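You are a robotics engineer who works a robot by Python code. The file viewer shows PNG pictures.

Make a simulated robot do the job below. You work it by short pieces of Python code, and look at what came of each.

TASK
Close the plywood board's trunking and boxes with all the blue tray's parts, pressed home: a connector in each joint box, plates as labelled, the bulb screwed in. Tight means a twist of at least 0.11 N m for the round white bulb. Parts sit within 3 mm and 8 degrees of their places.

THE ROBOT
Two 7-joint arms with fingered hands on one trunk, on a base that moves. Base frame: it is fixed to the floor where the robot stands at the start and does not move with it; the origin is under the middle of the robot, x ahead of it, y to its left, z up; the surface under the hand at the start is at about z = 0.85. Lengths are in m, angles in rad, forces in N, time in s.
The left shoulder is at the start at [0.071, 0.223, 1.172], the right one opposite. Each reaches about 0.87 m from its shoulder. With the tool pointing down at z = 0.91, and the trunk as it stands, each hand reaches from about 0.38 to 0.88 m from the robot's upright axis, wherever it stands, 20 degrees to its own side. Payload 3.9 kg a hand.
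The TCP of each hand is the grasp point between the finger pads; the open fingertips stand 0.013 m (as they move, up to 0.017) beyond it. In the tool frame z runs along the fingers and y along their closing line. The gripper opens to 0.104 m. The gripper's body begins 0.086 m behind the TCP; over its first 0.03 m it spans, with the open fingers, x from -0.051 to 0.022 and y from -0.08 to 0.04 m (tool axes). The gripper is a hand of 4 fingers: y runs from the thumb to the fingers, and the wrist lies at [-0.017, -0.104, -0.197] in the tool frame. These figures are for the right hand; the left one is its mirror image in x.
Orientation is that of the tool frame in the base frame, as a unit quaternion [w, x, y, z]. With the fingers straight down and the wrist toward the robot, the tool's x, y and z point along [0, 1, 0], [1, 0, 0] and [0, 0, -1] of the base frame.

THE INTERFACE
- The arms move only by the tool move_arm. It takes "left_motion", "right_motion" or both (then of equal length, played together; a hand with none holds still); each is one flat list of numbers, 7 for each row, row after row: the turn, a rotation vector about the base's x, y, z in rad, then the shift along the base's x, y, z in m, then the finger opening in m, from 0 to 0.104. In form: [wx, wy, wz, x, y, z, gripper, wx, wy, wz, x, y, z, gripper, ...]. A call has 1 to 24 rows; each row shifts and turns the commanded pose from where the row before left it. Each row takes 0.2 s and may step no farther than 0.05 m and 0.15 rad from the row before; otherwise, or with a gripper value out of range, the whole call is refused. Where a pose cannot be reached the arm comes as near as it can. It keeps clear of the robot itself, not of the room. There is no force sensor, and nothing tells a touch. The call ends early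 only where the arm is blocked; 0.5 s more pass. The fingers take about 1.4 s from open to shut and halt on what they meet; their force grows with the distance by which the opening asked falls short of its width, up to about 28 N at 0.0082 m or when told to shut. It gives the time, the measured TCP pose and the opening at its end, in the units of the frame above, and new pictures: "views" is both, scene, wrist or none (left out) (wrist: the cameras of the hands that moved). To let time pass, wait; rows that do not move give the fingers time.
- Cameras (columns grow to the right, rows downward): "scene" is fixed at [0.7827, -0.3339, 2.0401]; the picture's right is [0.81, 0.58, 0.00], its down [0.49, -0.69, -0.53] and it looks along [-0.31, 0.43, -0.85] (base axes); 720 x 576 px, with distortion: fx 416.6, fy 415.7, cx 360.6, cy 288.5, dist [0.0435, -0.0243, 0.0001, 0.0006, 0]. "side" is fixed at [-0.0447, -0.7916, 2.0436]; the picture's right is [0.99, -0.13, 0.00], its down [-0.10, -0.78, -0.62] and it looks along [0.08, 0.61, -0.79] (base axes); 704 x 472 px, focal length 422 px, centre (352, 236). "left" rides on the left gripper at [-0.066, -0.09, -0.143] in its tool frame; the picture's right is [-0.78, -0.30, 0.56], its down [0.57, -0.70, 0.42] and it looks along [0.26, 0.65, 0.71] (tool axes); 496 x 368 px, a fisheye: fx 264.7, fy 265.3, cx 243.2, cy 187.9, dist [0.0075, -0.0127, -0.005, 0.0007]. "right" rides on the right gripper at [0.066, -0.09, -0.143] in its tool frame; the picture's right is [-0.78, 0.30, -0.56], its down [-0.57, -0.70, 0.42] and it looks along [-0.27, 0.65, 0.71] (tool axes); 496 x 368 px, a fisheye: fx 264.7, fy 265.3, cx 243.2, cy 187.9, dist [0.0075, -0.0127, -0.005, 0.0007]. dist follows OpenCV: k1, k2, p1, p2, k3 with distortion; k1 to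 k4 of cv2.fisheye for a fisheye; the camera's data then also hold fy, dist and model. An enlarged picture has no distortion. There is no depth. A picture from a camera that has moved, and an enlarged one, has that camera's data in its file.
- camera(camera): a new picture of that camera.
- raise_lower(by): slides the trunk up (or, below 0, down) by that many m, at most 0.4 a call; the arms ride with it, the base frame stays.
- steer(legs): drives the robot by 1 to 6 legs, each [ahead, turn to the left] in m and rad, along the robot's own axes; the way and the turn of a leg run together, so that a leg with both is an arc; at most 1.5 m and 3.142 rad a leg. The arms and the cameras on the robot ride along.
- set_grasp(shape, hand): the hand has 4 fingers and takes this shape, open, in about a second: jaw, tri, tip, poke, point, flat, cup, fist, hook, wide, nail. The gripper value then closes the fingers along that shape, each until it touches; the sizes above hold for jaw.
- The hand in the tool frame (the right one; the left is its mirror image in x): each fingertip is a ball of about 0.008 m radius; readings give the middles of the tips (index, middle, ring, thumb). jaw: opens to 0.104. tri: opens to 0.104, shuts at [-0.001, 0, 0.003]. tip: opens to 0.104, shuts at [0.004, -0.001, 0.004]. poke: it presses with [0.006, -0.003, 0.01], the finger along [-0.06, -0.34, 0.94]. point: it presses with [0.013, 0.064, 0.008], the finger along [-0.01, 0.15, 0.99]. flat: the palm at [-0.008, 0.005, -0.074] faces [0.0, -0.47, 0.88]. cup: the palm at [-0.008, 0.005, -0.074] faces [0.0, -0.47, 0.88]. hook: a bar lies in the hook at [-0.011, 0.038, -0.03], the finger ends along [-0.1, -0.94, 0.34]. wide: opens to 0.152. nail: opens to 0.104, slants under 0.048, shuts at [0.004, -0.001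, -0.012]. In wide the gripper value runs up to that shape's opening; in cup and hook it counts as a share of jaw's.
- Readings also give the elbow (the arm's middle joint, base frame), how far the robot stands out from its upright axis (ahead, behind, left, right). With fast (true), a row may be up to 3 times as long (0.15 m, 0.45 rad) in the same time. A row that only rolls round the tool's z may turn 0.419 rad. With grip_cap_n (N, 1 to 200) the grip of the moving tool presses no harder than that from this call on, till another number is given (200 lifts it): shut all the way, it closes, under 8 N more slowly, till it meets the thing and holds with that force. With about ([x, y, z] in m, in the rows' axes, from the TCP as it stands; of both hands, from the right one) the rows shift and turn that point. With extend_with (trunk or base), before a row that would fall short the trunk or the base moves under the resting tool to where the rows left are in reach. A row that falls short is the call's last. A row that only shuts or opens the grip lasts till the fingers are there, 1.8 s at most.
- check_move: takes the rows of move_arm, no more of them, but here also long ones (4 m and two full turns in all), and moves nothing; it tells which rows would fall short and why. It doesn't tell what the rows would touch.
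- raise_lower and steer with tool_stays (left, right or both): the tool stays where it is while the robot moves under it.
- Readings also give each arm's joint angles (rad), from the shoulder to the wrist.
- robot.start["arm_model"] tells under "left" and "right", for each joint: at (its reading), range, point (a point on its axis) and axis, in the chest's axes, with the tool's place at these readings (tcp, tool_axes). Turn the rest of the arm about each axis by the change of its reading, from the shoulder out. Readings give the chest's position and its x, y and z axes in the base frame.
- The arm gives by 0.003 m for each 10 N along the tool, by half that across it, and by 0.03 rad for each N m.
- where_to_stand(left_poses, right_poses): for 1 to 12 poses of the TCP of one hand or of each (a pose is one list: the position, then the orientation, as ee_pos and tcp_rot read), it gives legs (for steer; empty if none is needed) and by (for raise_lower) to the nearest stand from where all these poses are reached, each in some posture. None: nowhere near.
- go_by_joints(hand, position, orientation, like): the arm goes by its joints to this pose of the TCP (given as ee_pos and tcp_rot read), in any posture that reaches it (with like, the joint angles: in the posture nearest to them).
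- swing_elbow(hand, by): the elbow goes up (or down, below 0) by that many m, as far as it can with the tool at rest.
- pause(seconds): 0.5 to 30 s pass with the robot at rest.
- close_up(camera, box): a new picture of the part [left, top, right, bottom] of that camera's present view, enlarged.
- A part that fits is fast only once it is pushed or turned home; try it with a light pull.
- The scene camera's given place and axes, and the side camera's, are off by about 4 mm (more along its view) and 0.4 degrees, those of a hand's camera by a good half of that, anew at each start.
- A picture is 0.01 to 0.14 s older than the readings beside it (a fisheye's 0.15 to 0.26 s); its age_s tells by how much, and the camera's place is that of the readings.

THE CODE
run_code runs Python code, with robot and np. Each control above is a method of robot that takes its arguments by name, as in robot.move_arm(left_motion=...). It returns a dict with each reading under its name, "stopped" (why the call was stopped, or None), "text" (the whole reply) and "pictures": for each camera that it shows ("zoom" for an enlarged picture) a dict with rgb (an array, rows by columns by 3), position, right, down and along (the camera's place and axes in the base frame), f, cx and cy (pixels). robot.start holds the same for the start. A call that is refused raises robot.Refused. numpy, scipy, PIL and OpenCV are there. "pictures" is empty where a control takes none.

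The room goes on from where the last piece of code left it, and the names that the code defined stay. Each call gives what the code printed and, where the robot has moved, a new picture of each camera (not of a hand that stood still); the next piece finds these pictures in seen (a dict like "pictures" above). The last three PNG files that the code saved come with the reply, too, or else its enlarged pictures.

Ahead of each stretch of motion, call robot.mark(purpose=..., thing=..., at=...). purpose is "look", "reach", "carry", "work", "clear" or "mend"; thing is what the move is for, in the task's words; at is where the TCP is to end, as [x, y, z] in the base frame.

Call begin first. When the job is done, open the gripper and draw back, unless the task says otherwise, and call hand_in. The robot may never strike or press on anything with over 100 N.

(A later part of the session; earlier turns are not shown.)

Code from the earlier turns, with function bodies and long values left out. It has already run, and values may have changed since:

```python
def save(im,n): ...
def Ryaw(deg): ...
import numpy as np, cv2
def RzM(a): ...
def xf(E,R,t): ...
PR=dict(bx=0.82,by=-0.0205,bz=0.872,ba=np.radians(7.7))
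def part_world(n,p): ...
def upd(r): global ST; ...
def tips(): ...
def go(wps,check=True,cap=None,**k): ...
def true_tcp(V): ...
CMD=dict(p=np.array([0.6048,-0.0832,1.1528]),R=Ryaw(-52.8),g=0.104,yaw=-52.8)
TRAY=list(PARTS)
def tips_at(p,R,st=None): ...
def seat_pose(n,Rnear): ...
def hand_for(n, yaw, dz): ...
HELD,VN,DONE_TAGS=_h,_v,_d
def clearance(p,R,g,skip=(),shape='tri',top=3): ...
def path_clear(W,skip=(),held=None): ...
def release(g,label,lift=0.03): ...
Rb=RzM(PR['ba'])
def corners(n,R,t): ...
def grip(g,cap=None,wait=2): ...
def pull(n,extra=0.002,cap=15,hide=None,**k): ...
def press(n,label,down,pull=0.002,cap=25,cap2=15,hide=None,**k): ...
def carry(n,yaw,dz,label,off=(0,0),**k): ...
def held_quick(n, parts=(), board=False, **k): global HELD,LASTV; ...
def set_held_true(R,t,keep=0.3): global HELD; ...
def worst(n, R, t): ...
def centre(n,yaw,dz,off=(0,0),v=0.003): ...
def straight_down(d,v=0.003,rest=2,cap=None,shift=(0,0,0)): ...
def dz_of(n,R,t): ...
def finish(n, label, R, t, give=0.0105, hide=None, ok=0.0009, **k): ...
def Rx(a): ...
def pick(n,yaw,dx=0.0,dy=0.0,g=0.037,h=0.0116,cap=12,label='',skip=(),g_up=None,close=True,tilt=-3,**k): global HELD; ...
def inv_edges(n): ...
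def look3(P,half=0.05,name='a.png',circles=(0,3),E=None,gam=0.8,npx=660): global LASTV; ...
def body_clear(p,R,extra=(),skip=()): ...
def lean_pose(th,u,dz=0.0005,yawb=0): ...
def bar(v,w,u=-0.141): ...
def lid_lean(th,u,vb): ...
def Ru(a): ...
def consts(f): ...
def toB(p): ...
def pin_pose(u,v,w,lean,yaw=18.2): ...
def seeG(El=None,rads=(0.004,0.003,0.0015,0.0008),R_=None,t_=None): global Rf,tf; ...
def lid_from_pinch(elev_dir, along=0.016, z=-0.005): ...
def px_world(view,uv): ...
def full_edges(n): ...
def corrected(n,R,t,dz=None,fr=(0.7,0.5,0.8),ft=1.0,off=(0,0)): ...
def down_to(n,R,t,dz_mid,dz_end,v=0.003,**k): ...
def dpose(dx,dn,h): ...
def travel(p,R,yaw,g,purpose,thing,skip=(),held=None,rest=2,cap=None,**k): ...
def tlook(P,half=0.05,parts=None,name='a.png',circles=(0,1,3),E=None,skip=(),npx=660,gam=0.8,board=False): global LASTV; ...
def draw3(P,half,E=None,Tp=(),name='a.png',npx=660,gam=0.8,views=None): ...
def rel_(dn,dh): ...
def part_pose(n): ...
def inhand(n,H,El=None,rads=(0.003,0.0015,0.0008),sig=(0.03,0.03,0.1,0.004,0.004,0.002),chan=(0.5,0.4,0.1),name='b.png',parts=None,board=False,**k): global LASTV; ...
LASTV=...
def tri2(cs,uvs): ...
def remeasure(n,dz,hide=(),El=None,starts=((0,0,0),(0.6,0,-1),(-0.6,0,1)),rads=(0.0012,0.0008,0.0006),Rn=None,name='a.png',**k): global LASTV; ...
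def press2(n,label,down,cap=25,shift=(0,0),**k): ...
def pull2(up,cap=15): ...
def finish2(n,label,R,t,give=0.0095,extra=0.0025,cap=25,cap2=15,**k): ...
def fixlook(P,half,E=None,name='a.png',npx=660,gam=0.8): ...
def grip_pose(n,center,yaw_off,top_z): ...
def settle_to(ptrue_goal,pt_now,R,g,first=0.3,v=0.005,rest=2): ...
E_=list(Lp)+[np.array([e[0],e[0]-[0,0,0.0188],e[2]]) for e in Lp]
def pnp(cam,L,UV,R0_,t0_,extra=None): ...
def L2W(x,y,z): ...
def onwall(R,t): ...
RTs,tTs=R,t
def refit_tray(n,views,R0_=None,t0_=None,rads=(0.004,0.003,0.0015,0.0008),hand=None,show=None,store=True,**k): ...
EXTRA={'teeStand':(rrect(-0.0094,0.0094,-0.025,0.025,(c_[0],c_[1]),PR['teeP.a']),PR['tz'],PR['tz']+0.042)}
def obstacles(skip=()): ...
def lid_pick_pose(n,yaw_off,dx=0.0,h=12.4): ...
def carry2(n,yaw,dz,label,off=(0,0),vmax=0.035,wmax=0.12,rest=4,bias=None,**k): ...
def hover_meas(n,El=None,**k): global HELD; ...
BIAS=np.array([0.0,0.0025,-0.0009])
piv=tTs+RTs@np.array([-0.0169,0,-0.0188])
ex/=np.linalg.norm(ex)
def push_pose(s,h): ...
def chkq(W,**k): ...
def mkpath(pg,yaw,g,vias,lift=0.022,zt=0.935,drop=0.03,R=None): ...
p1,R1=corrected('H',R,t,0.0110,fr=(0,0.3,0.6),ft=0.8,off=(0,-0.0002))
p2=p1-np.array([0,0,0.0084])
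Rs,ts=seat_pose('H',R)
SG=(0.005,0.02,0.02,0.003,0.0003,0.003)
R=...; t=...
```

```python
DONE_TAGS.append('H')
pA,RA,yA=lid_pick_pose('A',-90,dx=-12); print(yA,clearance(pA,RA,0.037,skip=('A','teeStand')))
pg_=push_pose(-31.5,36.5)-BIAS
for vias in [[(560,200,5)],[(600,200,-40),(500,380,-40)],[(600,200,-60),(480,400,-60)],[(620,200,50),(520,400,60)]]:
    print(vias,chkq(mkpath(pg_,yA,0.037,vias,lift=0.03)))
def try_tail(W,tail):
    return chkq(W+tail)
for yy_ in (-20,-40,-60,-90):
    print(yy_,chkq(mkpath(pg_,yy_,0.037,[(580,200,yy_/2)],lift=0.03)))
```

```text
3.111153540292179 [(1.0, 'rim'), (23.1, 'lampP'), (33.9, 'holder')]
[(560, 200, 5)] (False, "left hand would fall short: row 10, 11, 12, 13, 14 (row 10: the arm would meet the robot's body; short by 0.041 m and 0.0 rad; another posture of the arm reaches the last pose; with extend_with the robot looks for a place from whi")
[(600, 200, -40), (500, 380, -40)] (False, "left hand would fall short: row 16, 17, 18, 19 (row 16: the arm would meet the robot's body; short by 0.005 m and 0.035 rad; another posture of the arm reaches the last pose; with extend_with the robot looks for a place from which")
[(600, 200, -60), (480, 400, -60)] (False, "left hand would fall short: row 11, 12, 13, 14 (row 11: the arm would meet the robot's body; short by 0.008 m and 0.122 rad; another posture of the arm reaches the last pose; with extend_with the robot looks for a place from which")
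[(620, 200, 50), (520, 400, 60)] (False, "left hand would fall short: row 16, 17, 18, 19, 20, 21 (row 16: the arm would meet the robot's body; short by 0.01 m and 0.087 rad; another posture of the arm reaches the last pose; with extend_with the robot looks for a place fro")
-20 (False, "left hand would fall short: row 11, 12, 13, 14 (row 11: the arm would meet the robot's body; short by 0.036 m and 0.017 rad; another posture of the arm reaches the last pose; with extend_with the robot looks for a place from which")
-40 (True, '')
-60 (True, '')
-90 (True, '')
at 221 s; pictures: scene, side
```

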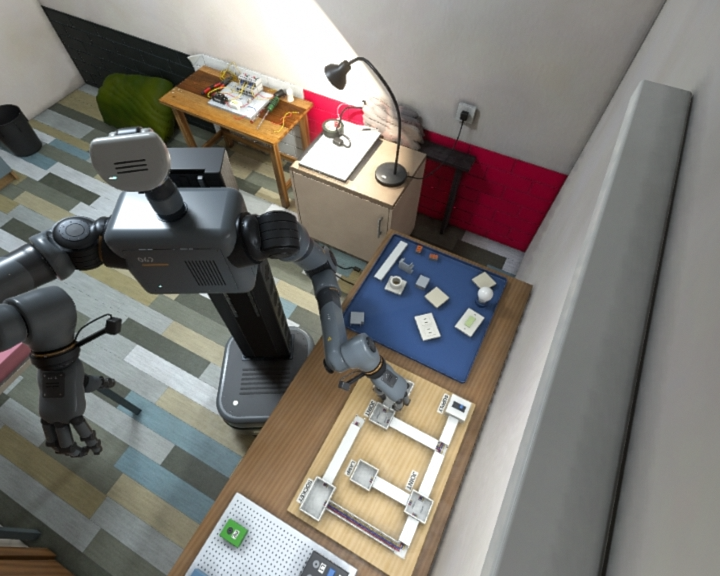

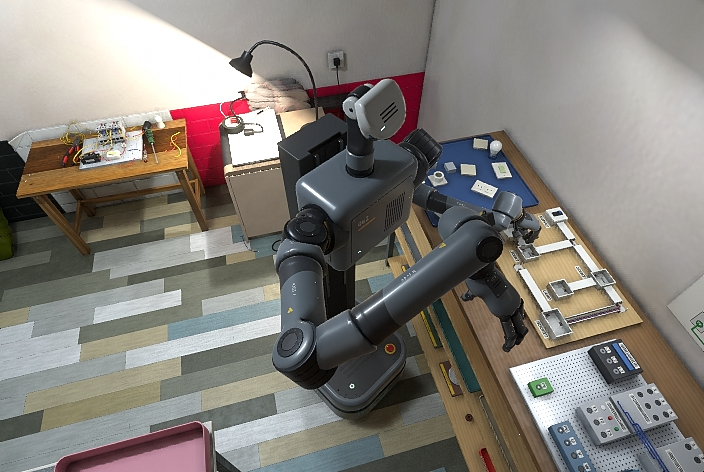

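```python
release(0.036,'trunking lid H')
go([(CMD['p']+np.array([0,0,0.016]),CMD['R'],0.036,0.012,CMD['yaw']),(CMD['p']+np.array([-0.004,0.01,0.048]),CMD['R'],0.036,0.02,CMD['yaw'])],rest=0)
upd(robot.set_grasp(shape='tip',hand='left')); CMD['g']=0.104; tips()
yT=-90.5+np.degrees(np.arctan2(ex[1],ex[0]))-89.0; RT=Ryaw(yT)
IDX=np.array([-0.0095,0.0305,0.004])
def push_pose(s,h): return piv+ex*s/1000+np.array([0,0,h/1000])-RT@IDX
pg_=push_pose(-31.5,37)-BIAS; print(clearance(pg_+BIAS,RT,0.046))
W=[(np.array([0.60,0.13,0.94]),CMD['yaw']-25,0.046),(np.array([0.46,0.41,0.945]),yT+5,0.046),(pg_+np.array([0,0,0.03]),yT,0.046,0.03),(pg_+np.array([0,0,0.012]),yT,0.046,0.015),(pg_,yT,0.046,0.008)]
path_clear(W); ok,msg=chkq(W); print(ok,msg)
if ok:
    robot.mark(purpose='mend',thing='tee cover that stands on its side: tip it back onto its feet',at=[float(x) for x in pg_])
    go(W,check=False,rest=3); tips()
    pt_,Rt_,Tp=tlook(tTs+np.array([0,0,0.01]),half=0.055,E=xf(np.array(E_),RTs,tTs),circles=(0,3))
    print('index tip',(Tp[0]-piv)@ex*1000,(Tp[0]-piv)@np.cross([0,0,1],ex)*1000,(Tp[0]-piv)[2]*1000)
```

```text
t 223.8 tcp [642.2  12.6 933.1] yaw 5.84 tilt [ 0.37 -0.95] gap 35.8 q [-0.46  0.3   0.28  2.29 -0.07 -1.47  0.84] elbow [0.26 0.2  1.01] chest z 1.270
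   read-cmd [-0.8  2.4 -1.4] dyaw 0.20
tips [[-11.5, 57.2, 3.9], [10.3, -4.2, -42.8], [30.4, -6.6, -53.7], [0.3, -58.6, 1.8]]
[(5.1, 'teeStand'), (21.4, 'holder'), (25.7, 'lampP')]
rows 18 34 36 38 52 64 66 72 68 58 48 47 38 31 19 10:teeStand 8:teeStand 8:teeStand 8:teeStand
True 
t 229.1 tcp [439.7 440.8 896.4] yaw -90.92 tilt [-0.11  0.  ] gap 46.6 q [-0.99  0.42  1.22  1.45  1.65 -1.86 -1.97] elbow [0.19 0.32 1.14] chest z 1.270
   read-cmd [-2.   2.3  0.4] dyaw 0.18
tips [[-9.1, 30.5, 4.3], [10.3, -3.2, -46.3], [30.4, -6.6, -53.7], [-0.1, -31.9, 2.8]]
L93 96 med 0.068 d [-0.47 -3.19 -3.17  1.41  1.51 -1.36]
L93 seen-cmd [-0.55  2.37 -0.46] rot [-2.3 -0.3  3.9]
index tip -31.68837390754857 0.026705829582657447 37.21051554848398
at 229 s; pictures: scene, left, side, a.png
```

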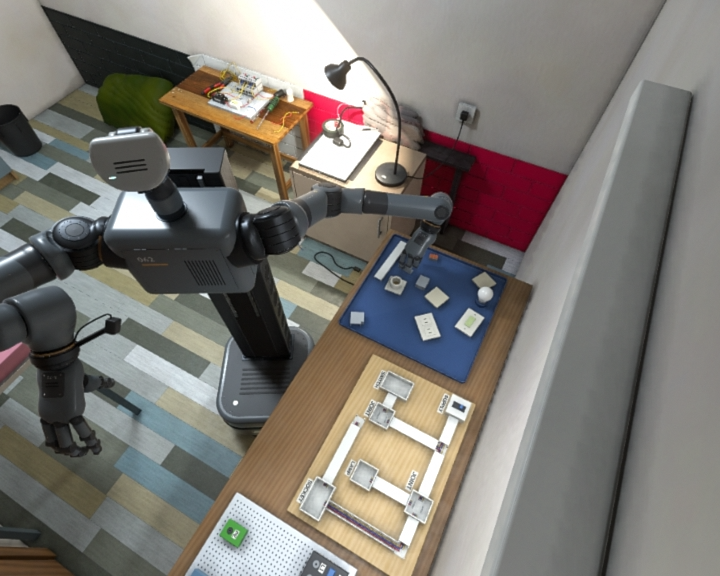

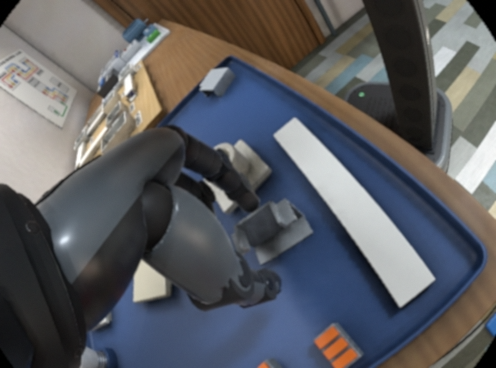

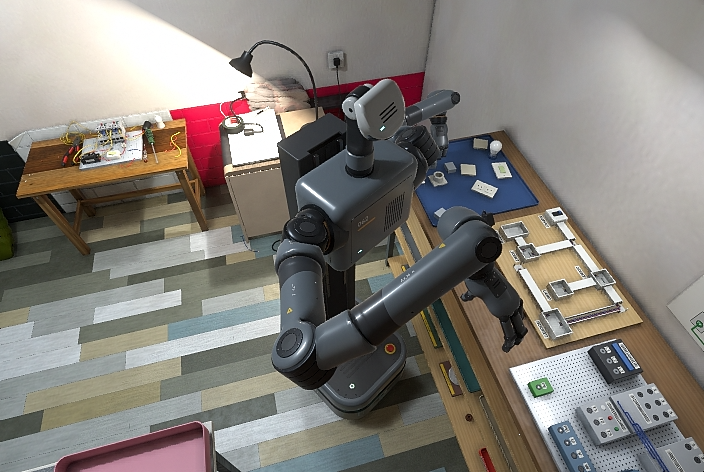

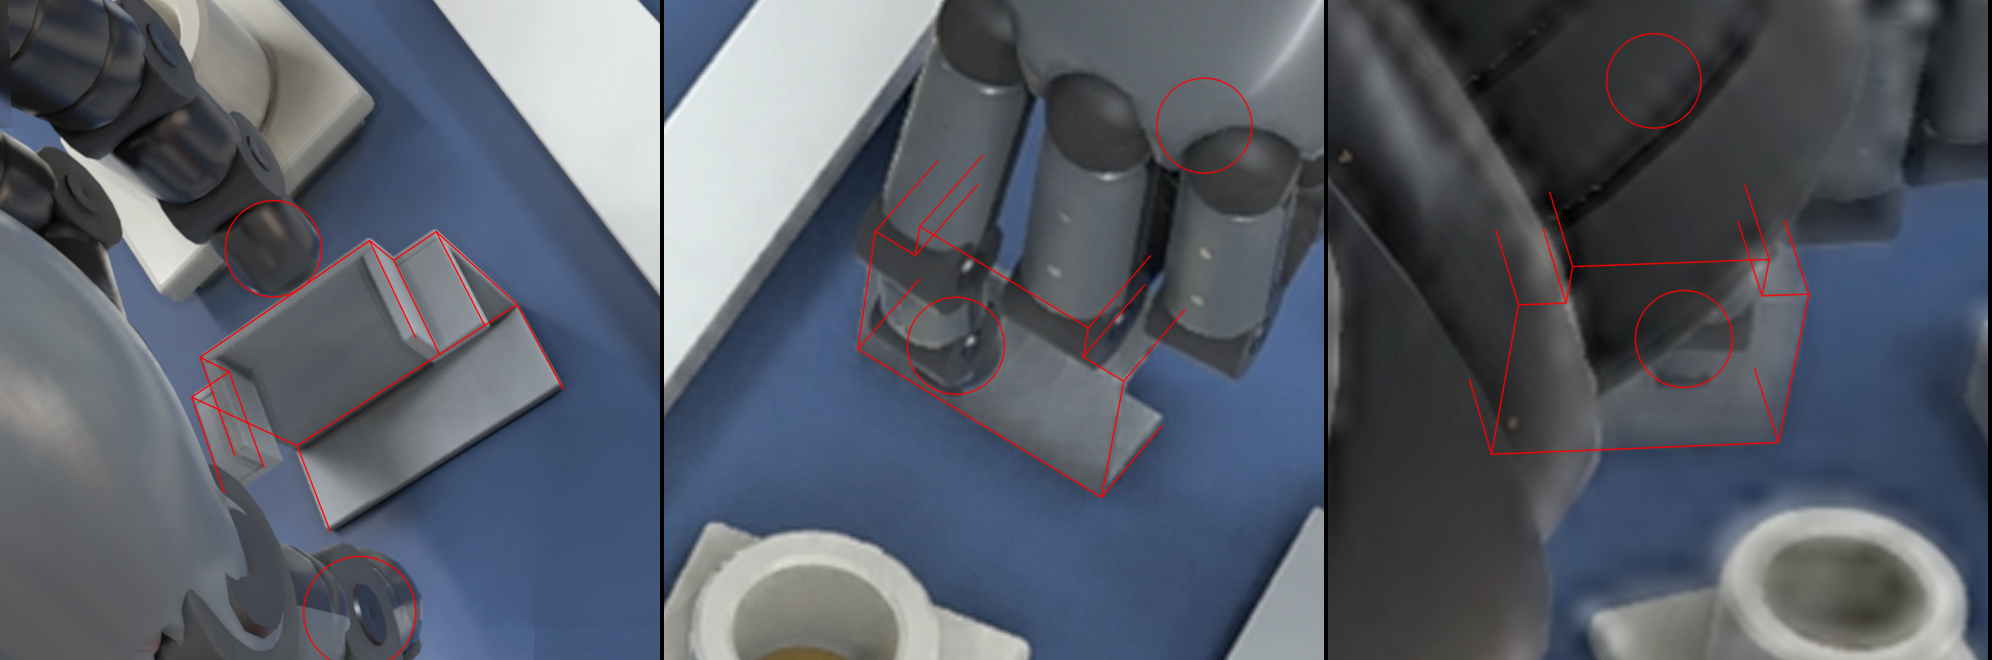

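```python
p0=CMD['p'].copy()
W=[(p0+ex*(s+31.7)/1000+np.array([0,0,(h-37.2)/1000]),RT,0.046,0.006,yT) for s,h in [(-27.5,35.5),(-19,41.5),(-5,46),(9,45.5)]]
go(W,rest=3,blend=False)
pt_,Rt_,Tp=tlook(piv+ex*0.017+np.array([0,0,0.018]),half=0.055,circles=(0,3))
```

```text
t 231.4 tcp [441.8 481.7 901.6] yaw -90.92 tilt [-0.11  0.  ] gap 46.6 q [-0.99  0.53  1.24  1.23  1.64 -1.9  -2.09] elbow [0.22 0.33 1.15] chest z 1.270
   read-cmd [-1.1  2.5 -2.7] dyaw 0.18
L94 98 med 0.087 d [ 0.24 -2.72 -3.2   2.3   1.87 -0.99]
L94 seen-cmd [-0.93  2.65 -1.37] rot [-2.6  0.3  3.3]
at 231 s; pictures: scene, left, side, a.png
```

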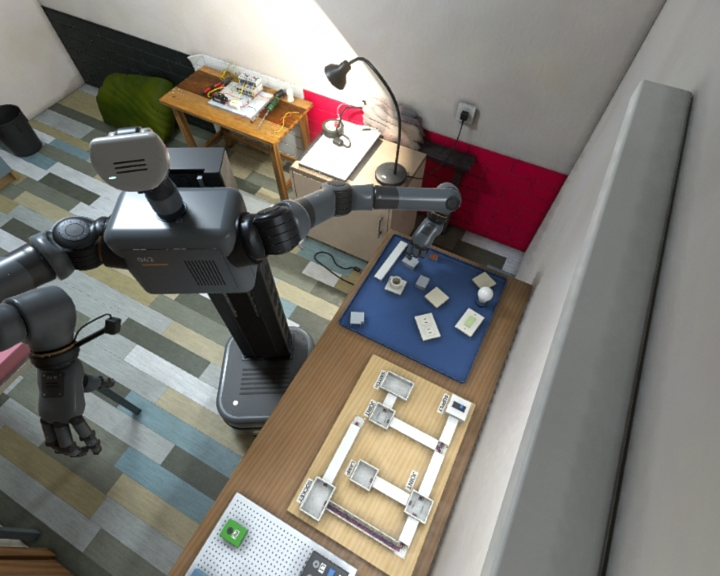

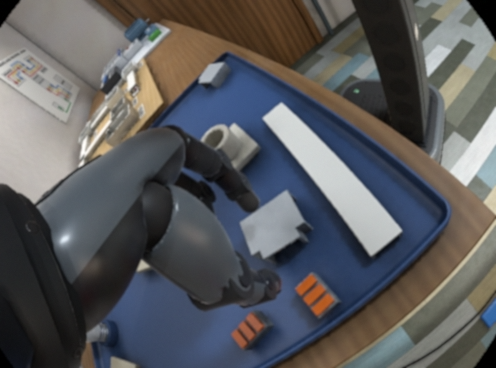

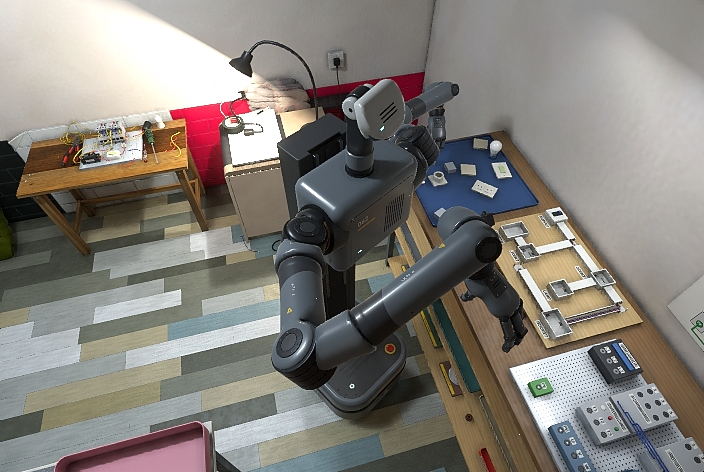

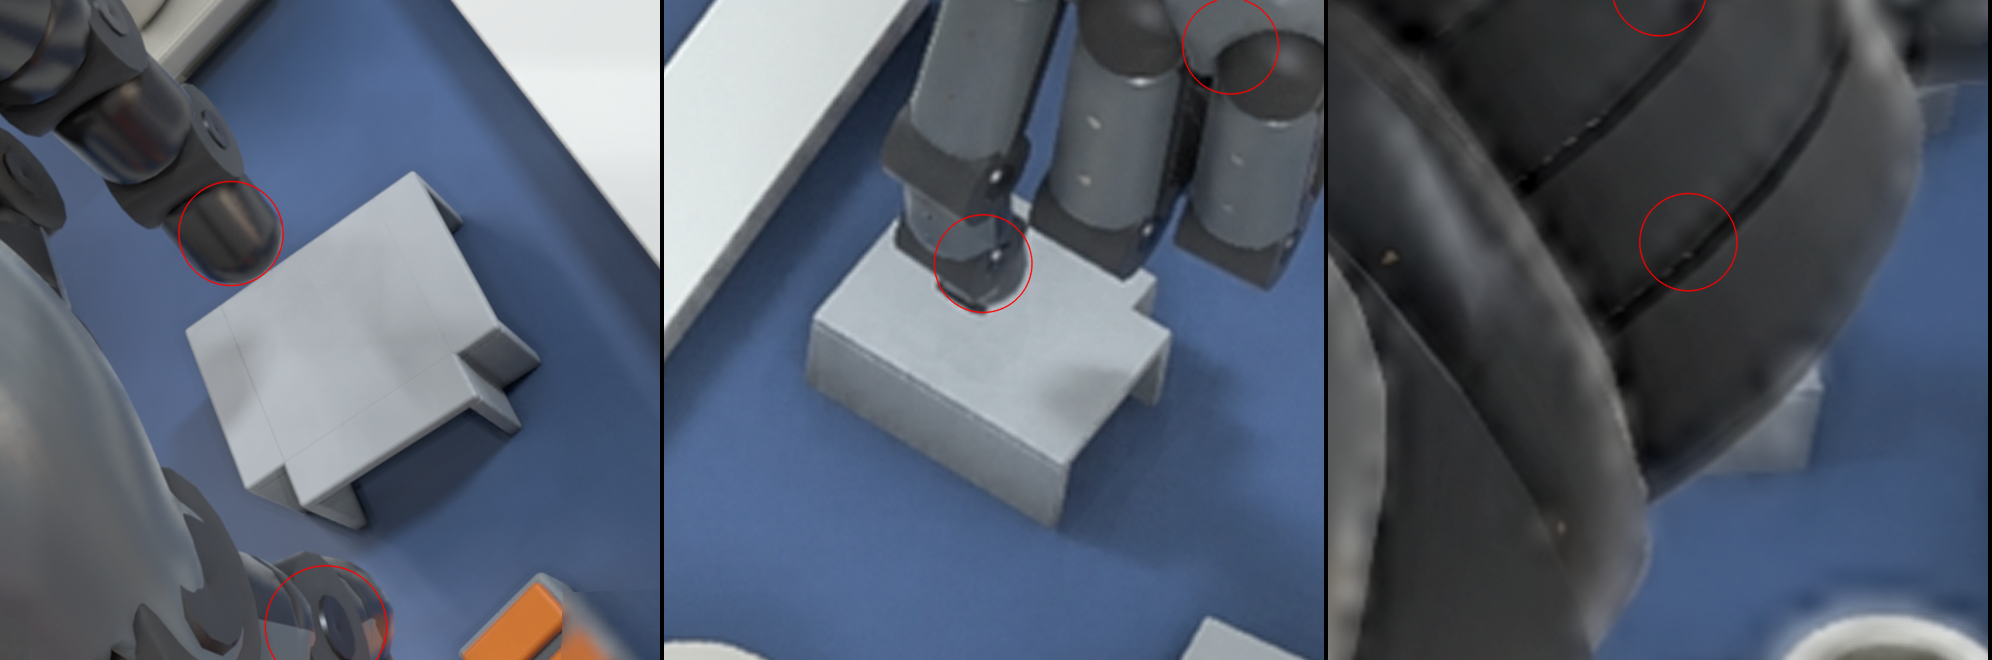

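```python
EXTRA.pop('teeStand')
R0_=RzM(np.arctan2(ex[1],ex[0])); t0_=piv+ex*0.0169+np.array([0,0,0.0188])
Rp,tp=refit_tray('teeP',LASTV[:2],R0_,t0_,hand=(pt_,Rt_),show='b.png',minb=60,ming=5)
TRAY.append('teeP')
yT=np.degrees(PR['teeP.a'])-180; RT=Ryaw(yT)
THB=np.array([0,-0.0236,0.0028])
pT=tp+Rp@np.array([0.0238,-0.0258,-0.0062])-RT@THB
print(clearance(pT,RT,0.040,shape='tip'))
b_=np.array([-0.0007,0.0026,-0.0008])
W=[(pT+np.array([0,0,0.024])-b_,RT,0.040,0.015,yT),(pT+np.array([0,0,0.016])-b_,RT,0.040,0.006,yT)]
robot.mark(purpose='reach',thing='tee cover',at=[float(x) for x in pT])
go(W,rest=3); tips()
pt_,Rt_,Tp=tlook(tp,half=0.045,circles=(0,3),E=part_world('teeP',PR))
print('tips in part',[np.round(Rp.T@(q-tp)*1000,1) for q in Tp[[0,3]]])
```

```text
fit teeP [('left', [21, 4, 4, 21, 21, 17, 2, 4], 0.07), ('scene', [3, 0, 0, 8, 32, 21, 4, 4], 0.09)] moved deg [ 0.03 -0.02  0.44] mm [-0.57  0.24  0.06] sd [0.05 0.05 0.12] [0.04 0.04 0.06]
  teeP at [432.4 459.3] 88.8 deg
[(2.0, 'teeP'), (20.0, 'c1'), (23.6, 'c2')]
t 233.1 tcp [459.4 459.  883.9] yaw -90.92 tilt [-0.11  0.  ] gap 40.6 q [-0.95  0.52  1.21  1.28  1.62 -1.85 -2.04] elbow [0.22 0.33 1.14] chest z 1.270
   read-cmd [ 0.5  2.6 -2.5] dyaw 0.24
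tips [[-9.1, 27.4, 4.2], [10.4, -4.0, -45.4], [30.4, -6.6, -53.7], [-0.4, -29.5, 3.8]]
L95 118 med 0.059 d [-0.84 -3.39 -3.9   1.86  2.86 -0.91]
L95 seen-cmd [ 0.01  3.14 -1.6 ] rot [-2.3 -0.1  4.7]
tips in part [array([-26.7, -17.5,   7.7]), array([ 30.2, -26. ,   7.9])]
at 233 s; pictures: scene, left, side, b.png, a.png
```

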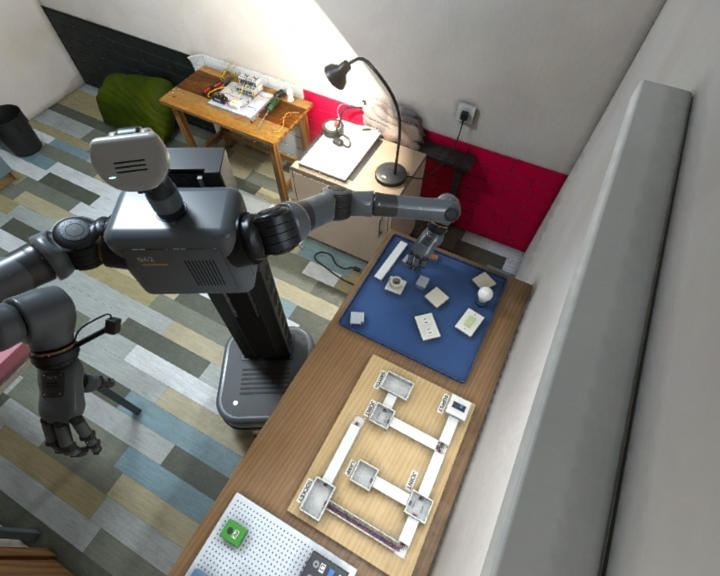

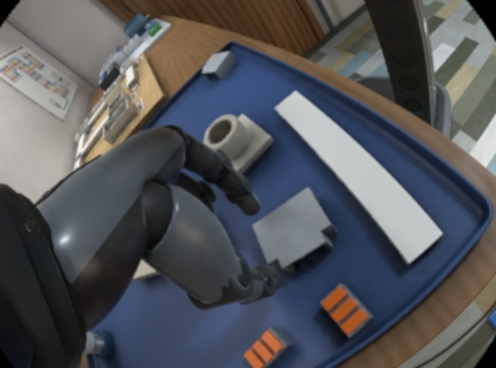

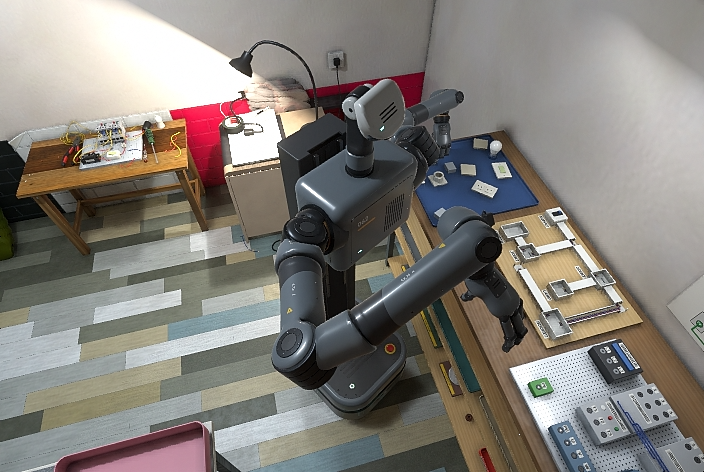

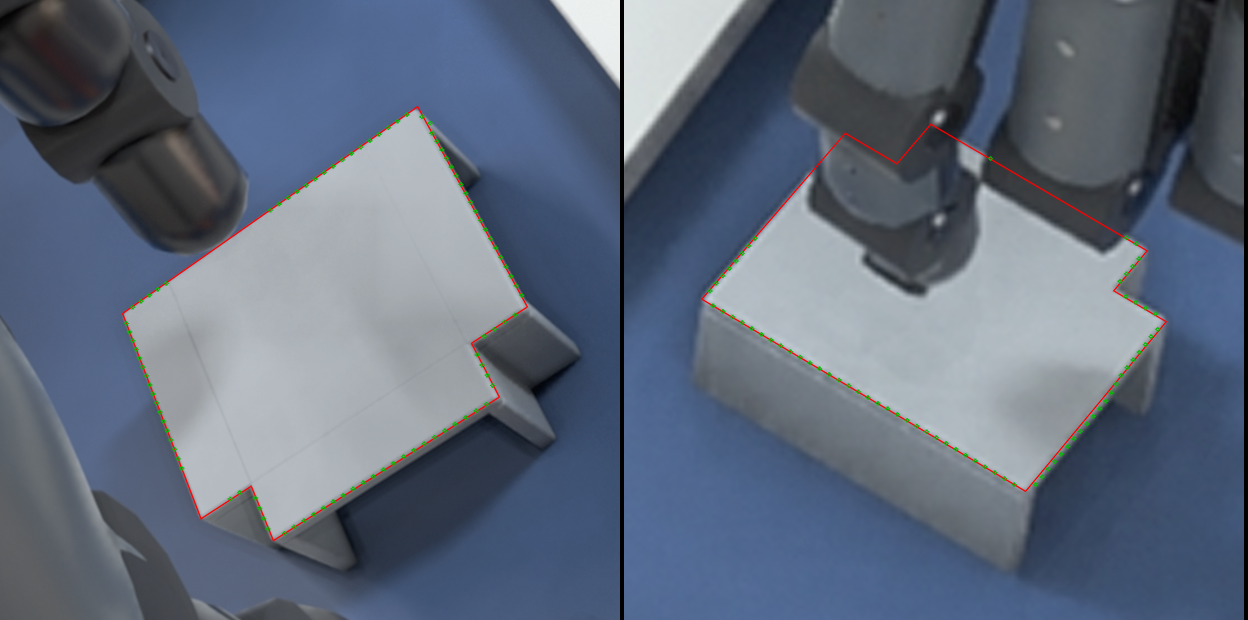

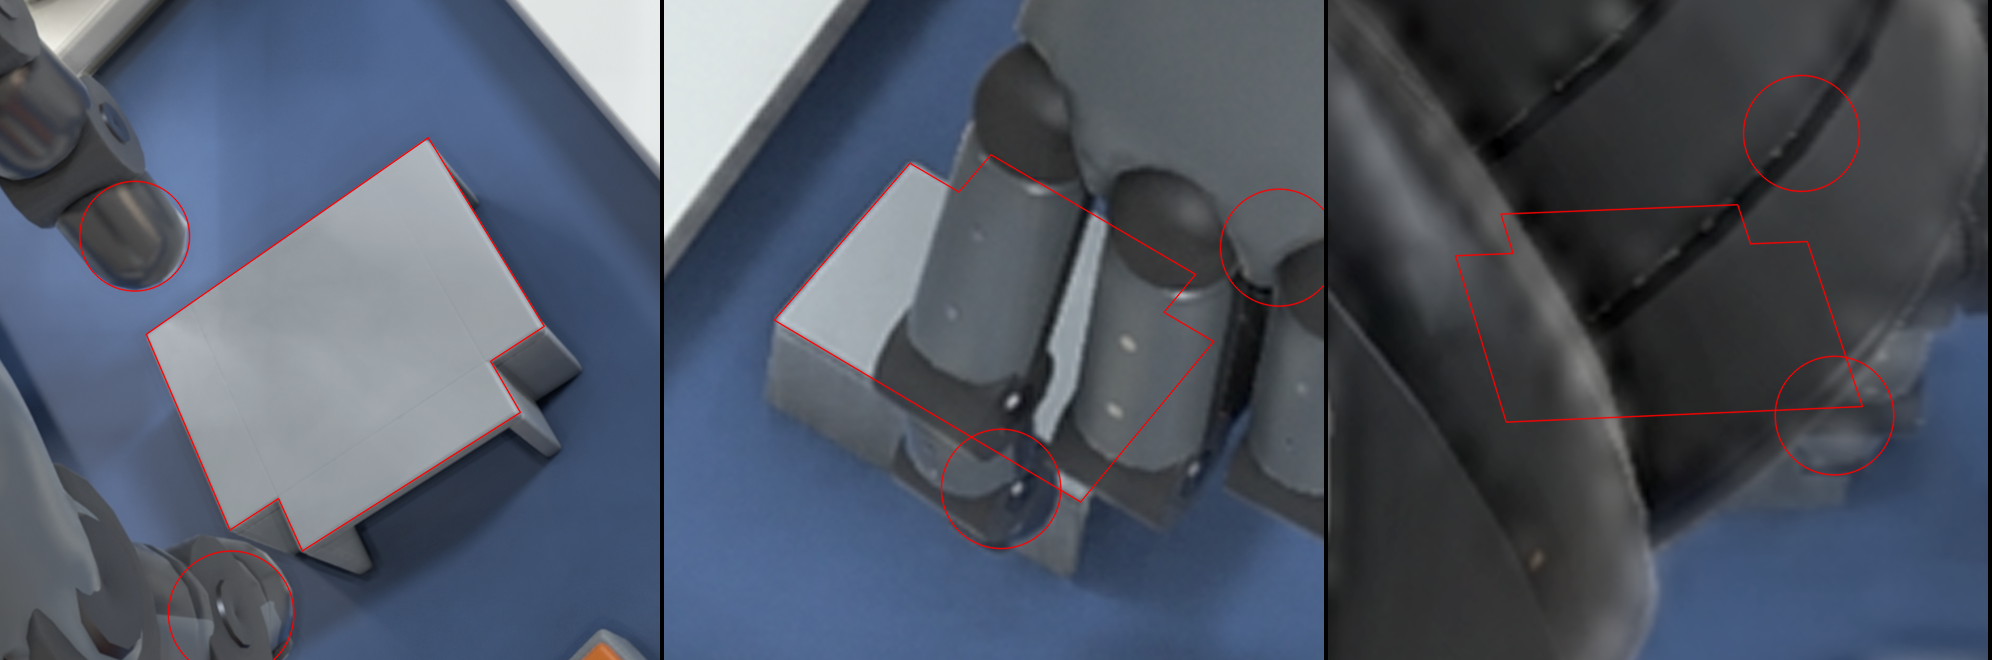

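```python
d_=Rp@np.array([-0.0016,0.0005,-0.0145])
settle_to(pt_+d_,pt_,RT,0.040,first=0.1,rest=2)
HELD=(Rt_.T@Rp,Rt_.T@(tp-(pt_+d_))); print(HELD[1]*1000)
grip(0.0,cap=7,wait=3)
TRAY.remove('teeP')
KW=dict(minb=60,ming=5)
H2,R,t=inhand('teeP',HELD,occ=False,rads=(0.003,0.0015,0.0008),sig=(0.02,0.02,0.1,0.003,0.003,0.001),**KW)
pt_,Rt_=true_tcp(LASTV[0]); Tp=np.array(tips_at(pt_,Rt_)); print('tips in part',[np.round(R.T@(q-t)*1000,1) for q in Tp[[0,3]]])
```

```text
t 234.4 tcp [457.7 458.7 870. ] yaw -90.92 tilt [-0.11  0.  ] gap 40.6 q [-0.93  0.51  1.19  1.26  1.61 -1.83 -2.06] elbow [0.22 0.33 1.14] chest z 1.270
   read-cmd [-0.7  3.9 -1.9] dyaw 0.24
[-26.0007  -0.9525  -2.6842]
t 235.9 tcp [457.6 458.7 870.1] yaw -90.92 tilt [-0.11  0.  ] gap 28.9 q [-0.93  0.51  1.19  1.26  1.61 -1.83 -2.06] elbow [0.22 0.33 1.14] chest z 1.270
tips [[-8.9, 21.9, 4.0], [11.3, -3.1, -53.8], [30.2, -6.0, -60.8], [0.9, -21.8, 3.4]]
L96 89 med 0.055 d [-1.29 -2.86 -3.88  1.77  2.19 -1.37]
L96 seen-cmd [-0.43  2.95 -0.93] rot [-1.7  0.2  4.7]
 fit teeP [('left', [21, 4, 4, 21, 24, 9, 0, 0], 0.02), ('scene', [0, 0, 3, 21, 13, 0, 0, 0], 0.11), ('side', [1, 0, 0, 0, 0, 0, 0, 0], 0.13)] moved deg [ 0.63 -0.52 -0.43] mm [-0.65  0.16 -0.28] sd [0.2  0.24 0.14] [0.04 0.07 0.11]
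  in hand [-26.65  -1.1   -2.4 ] change mm [-0.65 -0.15  0.28] deg [0.64 0.51 0.43]
tips in part [array([-22.9, -18. ,  -6.2]), array([ 20.9, -27.2,  -6.3])]
at 236 s; pictures: scene, left, side, b.png
```

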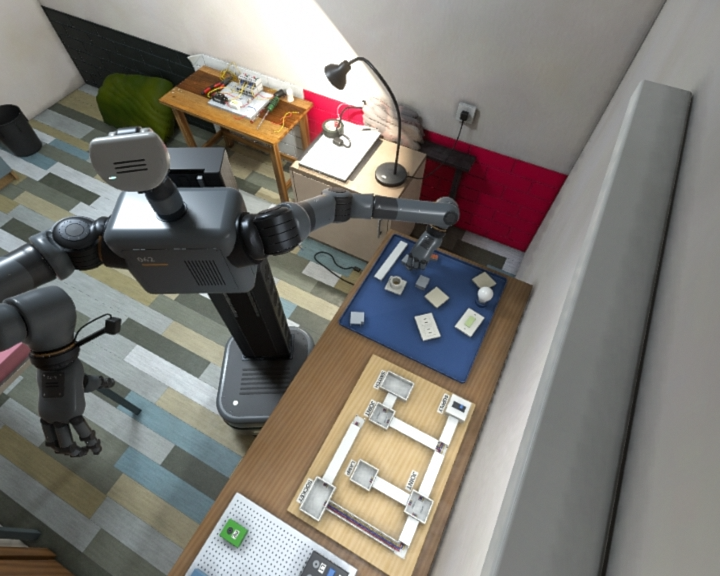

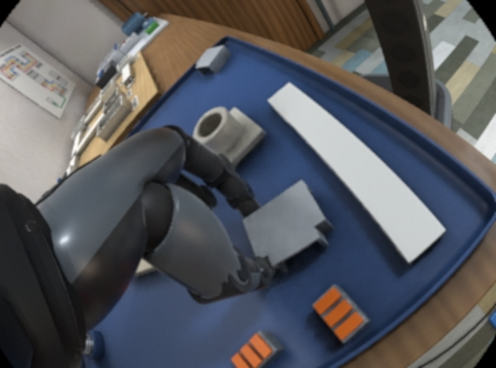

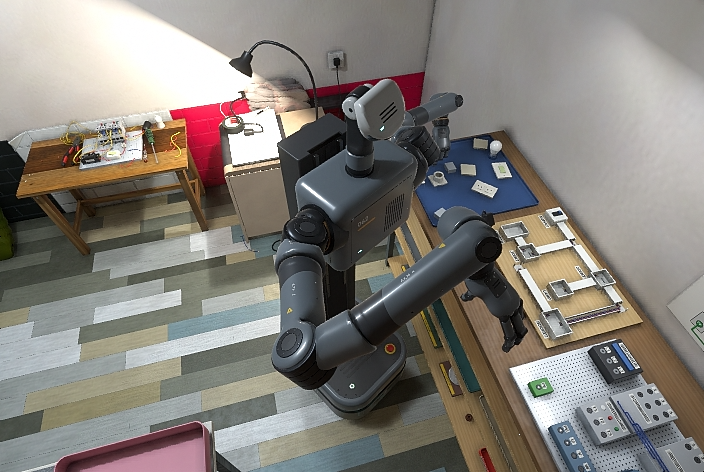

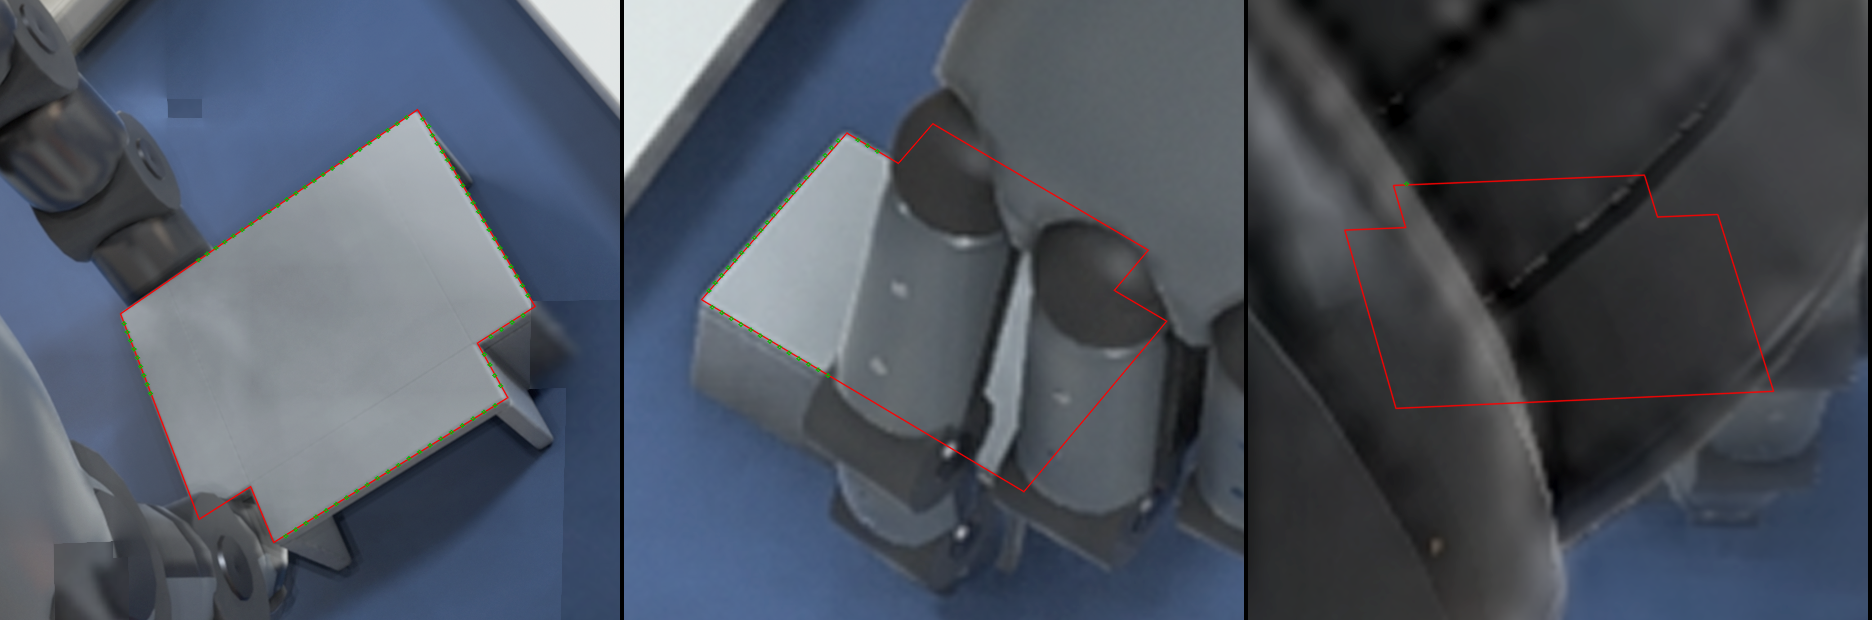

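```python
HELD=H2
robot.mark(purpose='carry',thing='tee cover',at=[float(x) for x in CMD['p']+np.array([0,0,0.016])])
go([(CMD['p']+np.array([0,0,0.006]),CMD['R'],0.0,0.004,yT),(CMD['p']+np.array([0,0,0.014]),CMD['R'],0.0,0.008,yT)],rest=4,blend=False)
tips()
H2,R,t=inhand('teeP',HELD,occ=False,rads=(0.003,0.0015,0.0008),sig=(0.05,0.05,0.1,0.003,0.003,0.002),**KW)
pt_,Rt_=true_tcp(LASTV[0]); Tp=np.array(tips_at(pt_,Rt_)); print('tips in part',[np.round(R.T@(q-t)*1000,1) for q in Tp[[0,3]]])
```

```text
t 237.5 tcp [456.6 457.7 884.8] yaw -90.92 tilt [-0.11  0.  ] gap 29.9 q [-0.95  0.5   1.21  1.3   1.62 -1.85 -2.03] elbow [0.22 0.33 1.14] chest z 1.270
   read-cmd [-1.8  2.9 -1.1] dyaw 0.24
tips [[-8.9, 21.9, 4.0], [11.3, -2.4, -53.4], [30.2, -6.0, -60.8], [0.9, -21.8, 3.4]]
L97 86 med 0.065 d [-1.09 -2.4  -4.34  1.74  1.73 -0.91]
L97 seen-cmd [-0.56  2.32 -1.05] rot [-1.7  0.8  4.7]
 fit teeP [('left', [21, 4, 4, 21, 24, 10, 0, 0], 0.04), ('scene', [0, 0, 3, 21, 13, 0, 0, 0], 0.04), ('side', [0, 0, 1, 0, 0, 0, 0, 0], 0.12)] moved deg [-0.33 -2.36  0.37] mm [-0.43 -0.09 -1.13] sd [0.2  0.26 0.15] [0.04 0.07 0.11]
  in hand [-27.08  -1.    -1.27] change mm [-0.43  0.1   1.13] deg [-0.3   2.36 -0.37]
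tips in part [array([-22.9, -18. ,  -6. ]), array([ 20.9, -27.6,  -6.3])]
at 238 s; pictures: scene, left, side, b.png
```

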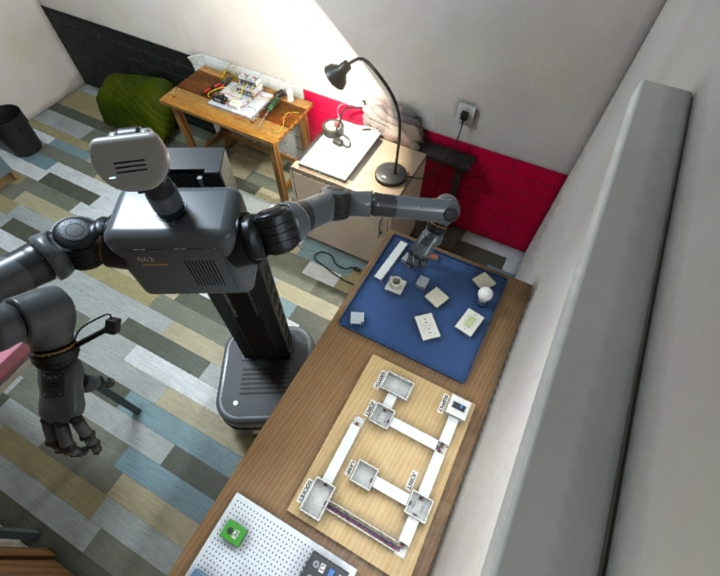

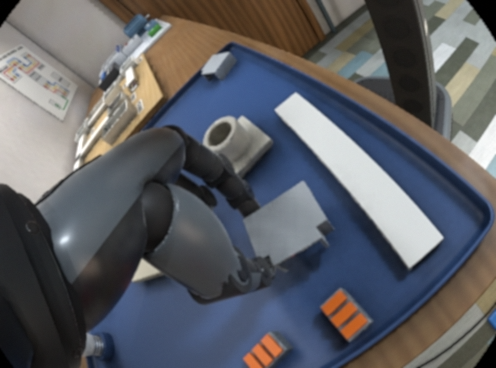

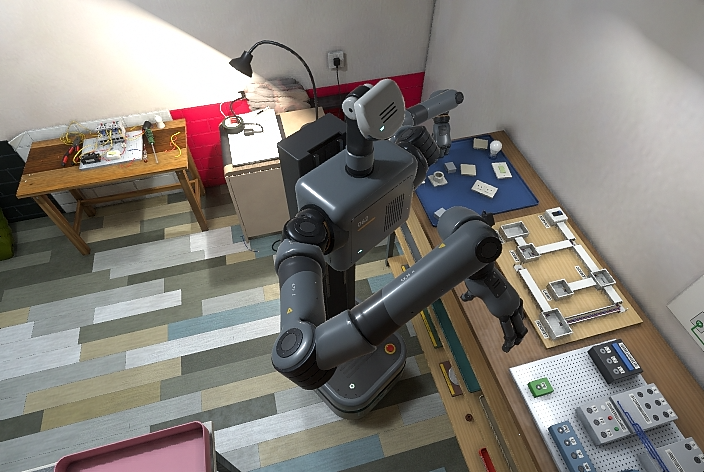

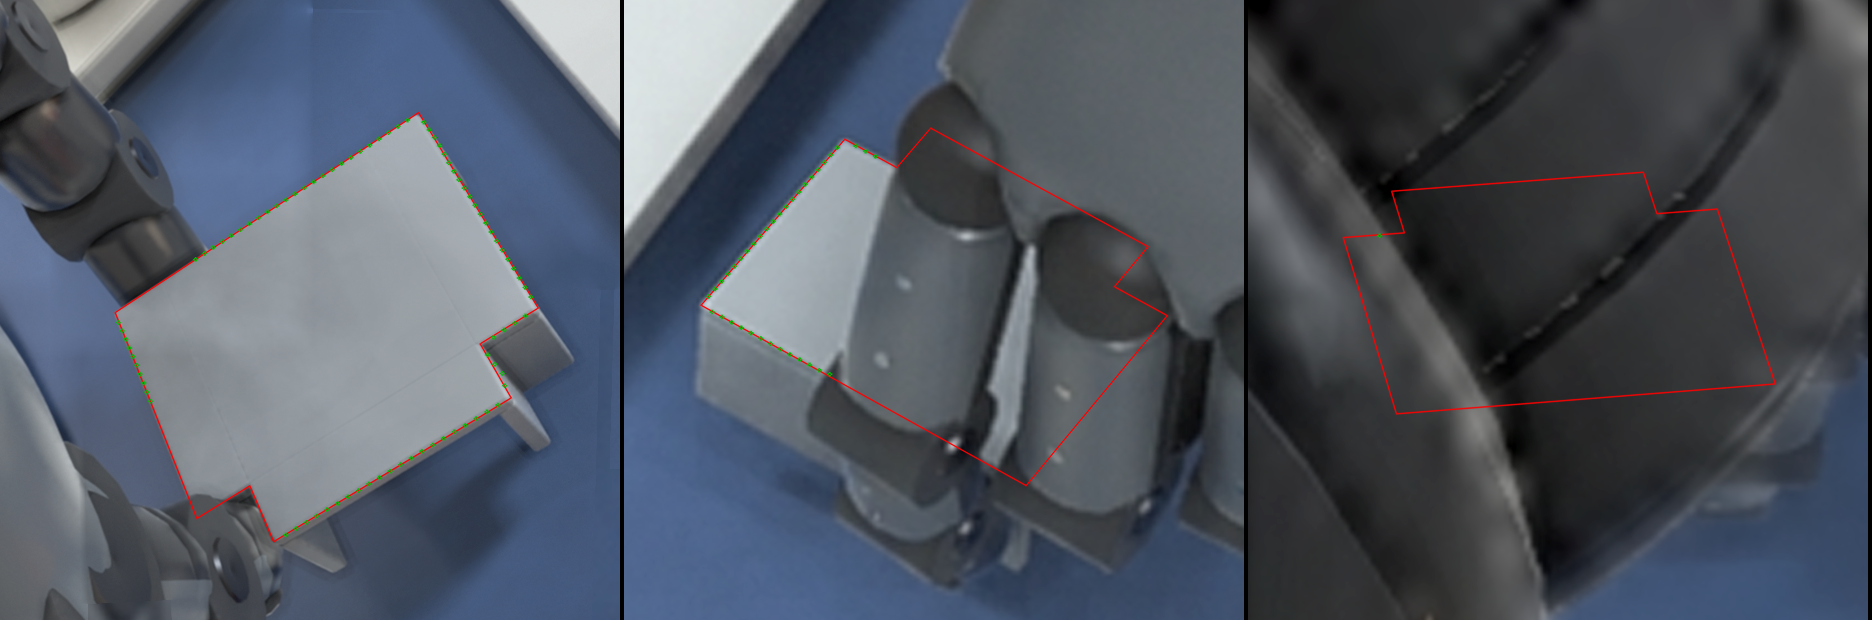

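```python
HELD=H2
upd(robot.pause(seconds=1.0)); tips()
H2,R,t=inhand('teeP',HELD,occ=False,rads=(0.003,0.0015,0.0008),sig=(0.05,0.05,0.1,0.003,0.003,0.002),name='z.jpg',**KW)
pt_,Rt_=true_tcp(LASTV[0]); Tp=np.array(tips_at(pt_,Rt_)); print('tips in part',[np.round(R.T@(q-t)*1000,1) for q in Tp[[0,3]]])
save(np.zeros((8,8,3),np.uint8),'a.png')
```

```text
tips [[-8.9, 21.9, 4.0], [11.3, -2.4, -53.4], [30.2, -6.0, -60.8], [0.9, -21.8, 3.4]]
L98 86 med 0.063 d [-1.05 -2.35 -4.05  1.58  1.79 -0.83]
L98 seen-cmd [-0.38  2.26 -1.05] rot [-1.6  0.7  4.5]
 fit teeP [('left', [21, 4, 4, 21, 24, 10, 0, 0], 0.04), ('scene', [0, 0, 3, 21, 13, 0, 0, 0], 0.08), ('side', [0, 0, 1, 0, 0, 0, 0, 0], 0.36)] moved deg [0.11 0.09 0.  ] mm [-0.    0.    0.08] sd [0.2  0.26 0.15] [0.04 0.07 0.11]
  in hand [-27.08  -1.    -1.35] change mm [-0.   -0.   -0.08] deg [ 0.11 -0.09 -0.  ]
tips in part [array([-22.9, -18. ,  -6. ]), array([ 20.9, -27.6,  -6.3])]
at 239 s; pictures: scene, side, a.png
```

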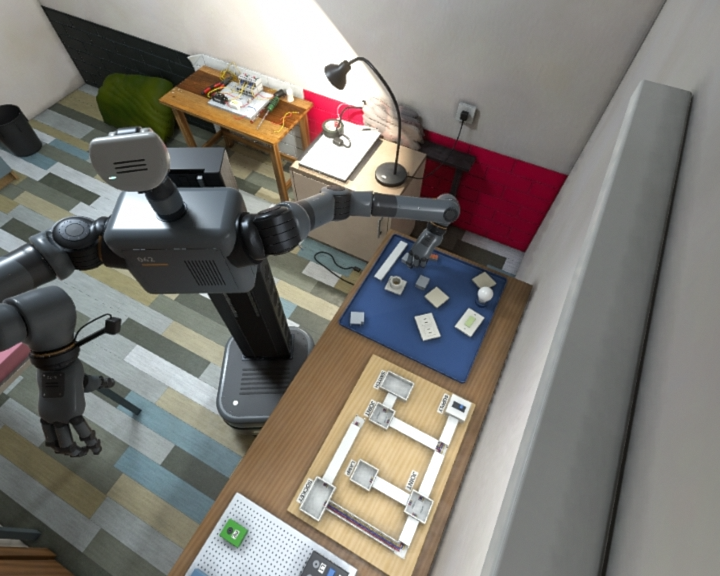

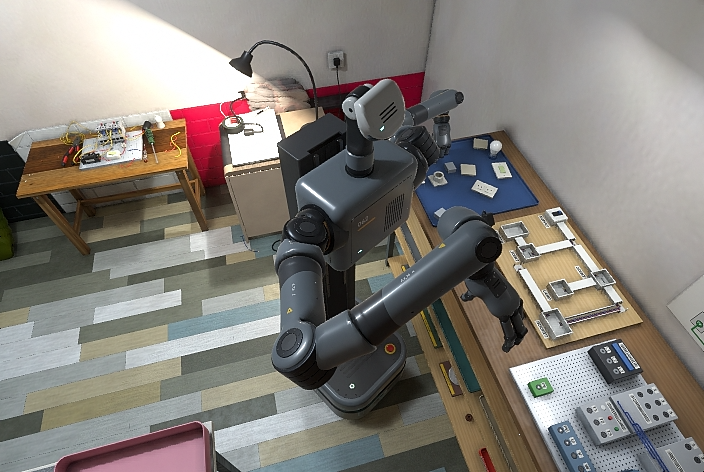

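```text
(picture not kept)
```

```python
HELD=H2
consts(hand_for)
p_,R_=hand_for('teeP',7.7,0.0); print(toB(p_)*1000,np.degrees(np.arctan2(R_[1,1],R_[0,1])),clearance(p_,R_,0.030,shape='tip'),body_clear(p_,R_)[:2])
carry2('teeP',7.7,0.022,'tee cover',lift=0.035,zt=0.935,drop=0.02,vmax=0.03,wmax=0.10)
R,t=hover_meas('teeP',sig=(0.05,0.05,0.1,0.003,0.003,0.003),**KW)
```

```text
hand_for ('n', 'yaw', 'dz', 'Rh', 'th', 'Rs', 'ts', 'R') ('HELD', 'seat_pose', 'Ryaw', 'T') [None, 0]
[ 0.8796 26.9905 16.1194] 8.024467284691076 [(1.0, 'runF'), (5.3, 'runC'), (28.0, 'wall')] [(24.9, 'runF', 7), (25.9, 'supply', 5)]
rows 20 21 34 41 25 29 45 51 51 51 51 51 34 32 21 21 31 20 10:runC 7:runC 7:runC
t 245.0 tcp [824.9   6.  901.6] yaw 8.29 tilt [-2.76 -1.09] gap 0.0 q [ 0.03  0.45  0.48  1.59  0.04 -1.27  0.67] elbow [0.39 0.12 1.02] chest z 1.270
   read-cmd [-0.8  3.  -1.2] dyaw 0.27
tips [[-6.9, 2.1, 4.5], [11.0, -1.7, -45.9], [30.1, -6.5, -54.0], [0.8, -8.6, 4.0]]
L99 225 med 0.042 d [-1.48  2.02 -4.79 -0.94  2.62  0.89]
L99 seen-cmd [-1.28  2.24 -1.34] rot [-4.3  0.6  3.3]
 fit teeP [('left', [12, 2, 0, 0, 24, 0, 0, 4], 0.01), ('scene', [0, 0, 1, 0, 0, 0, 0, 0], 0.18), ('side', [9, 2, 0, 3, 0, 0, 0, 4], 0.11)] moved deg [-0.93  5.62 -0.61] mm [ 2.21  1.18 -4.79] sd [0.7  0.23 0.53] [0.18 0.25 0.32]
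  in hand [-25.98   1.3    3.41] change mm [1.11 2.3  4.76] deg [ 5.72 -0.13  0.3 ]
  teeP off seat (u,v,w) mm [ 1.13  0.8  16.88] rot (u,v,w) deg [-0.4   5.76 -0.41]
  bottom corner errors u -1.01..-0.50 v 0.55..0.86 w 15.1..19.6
at 250 s; pictures: scene, left, side, a.png
```

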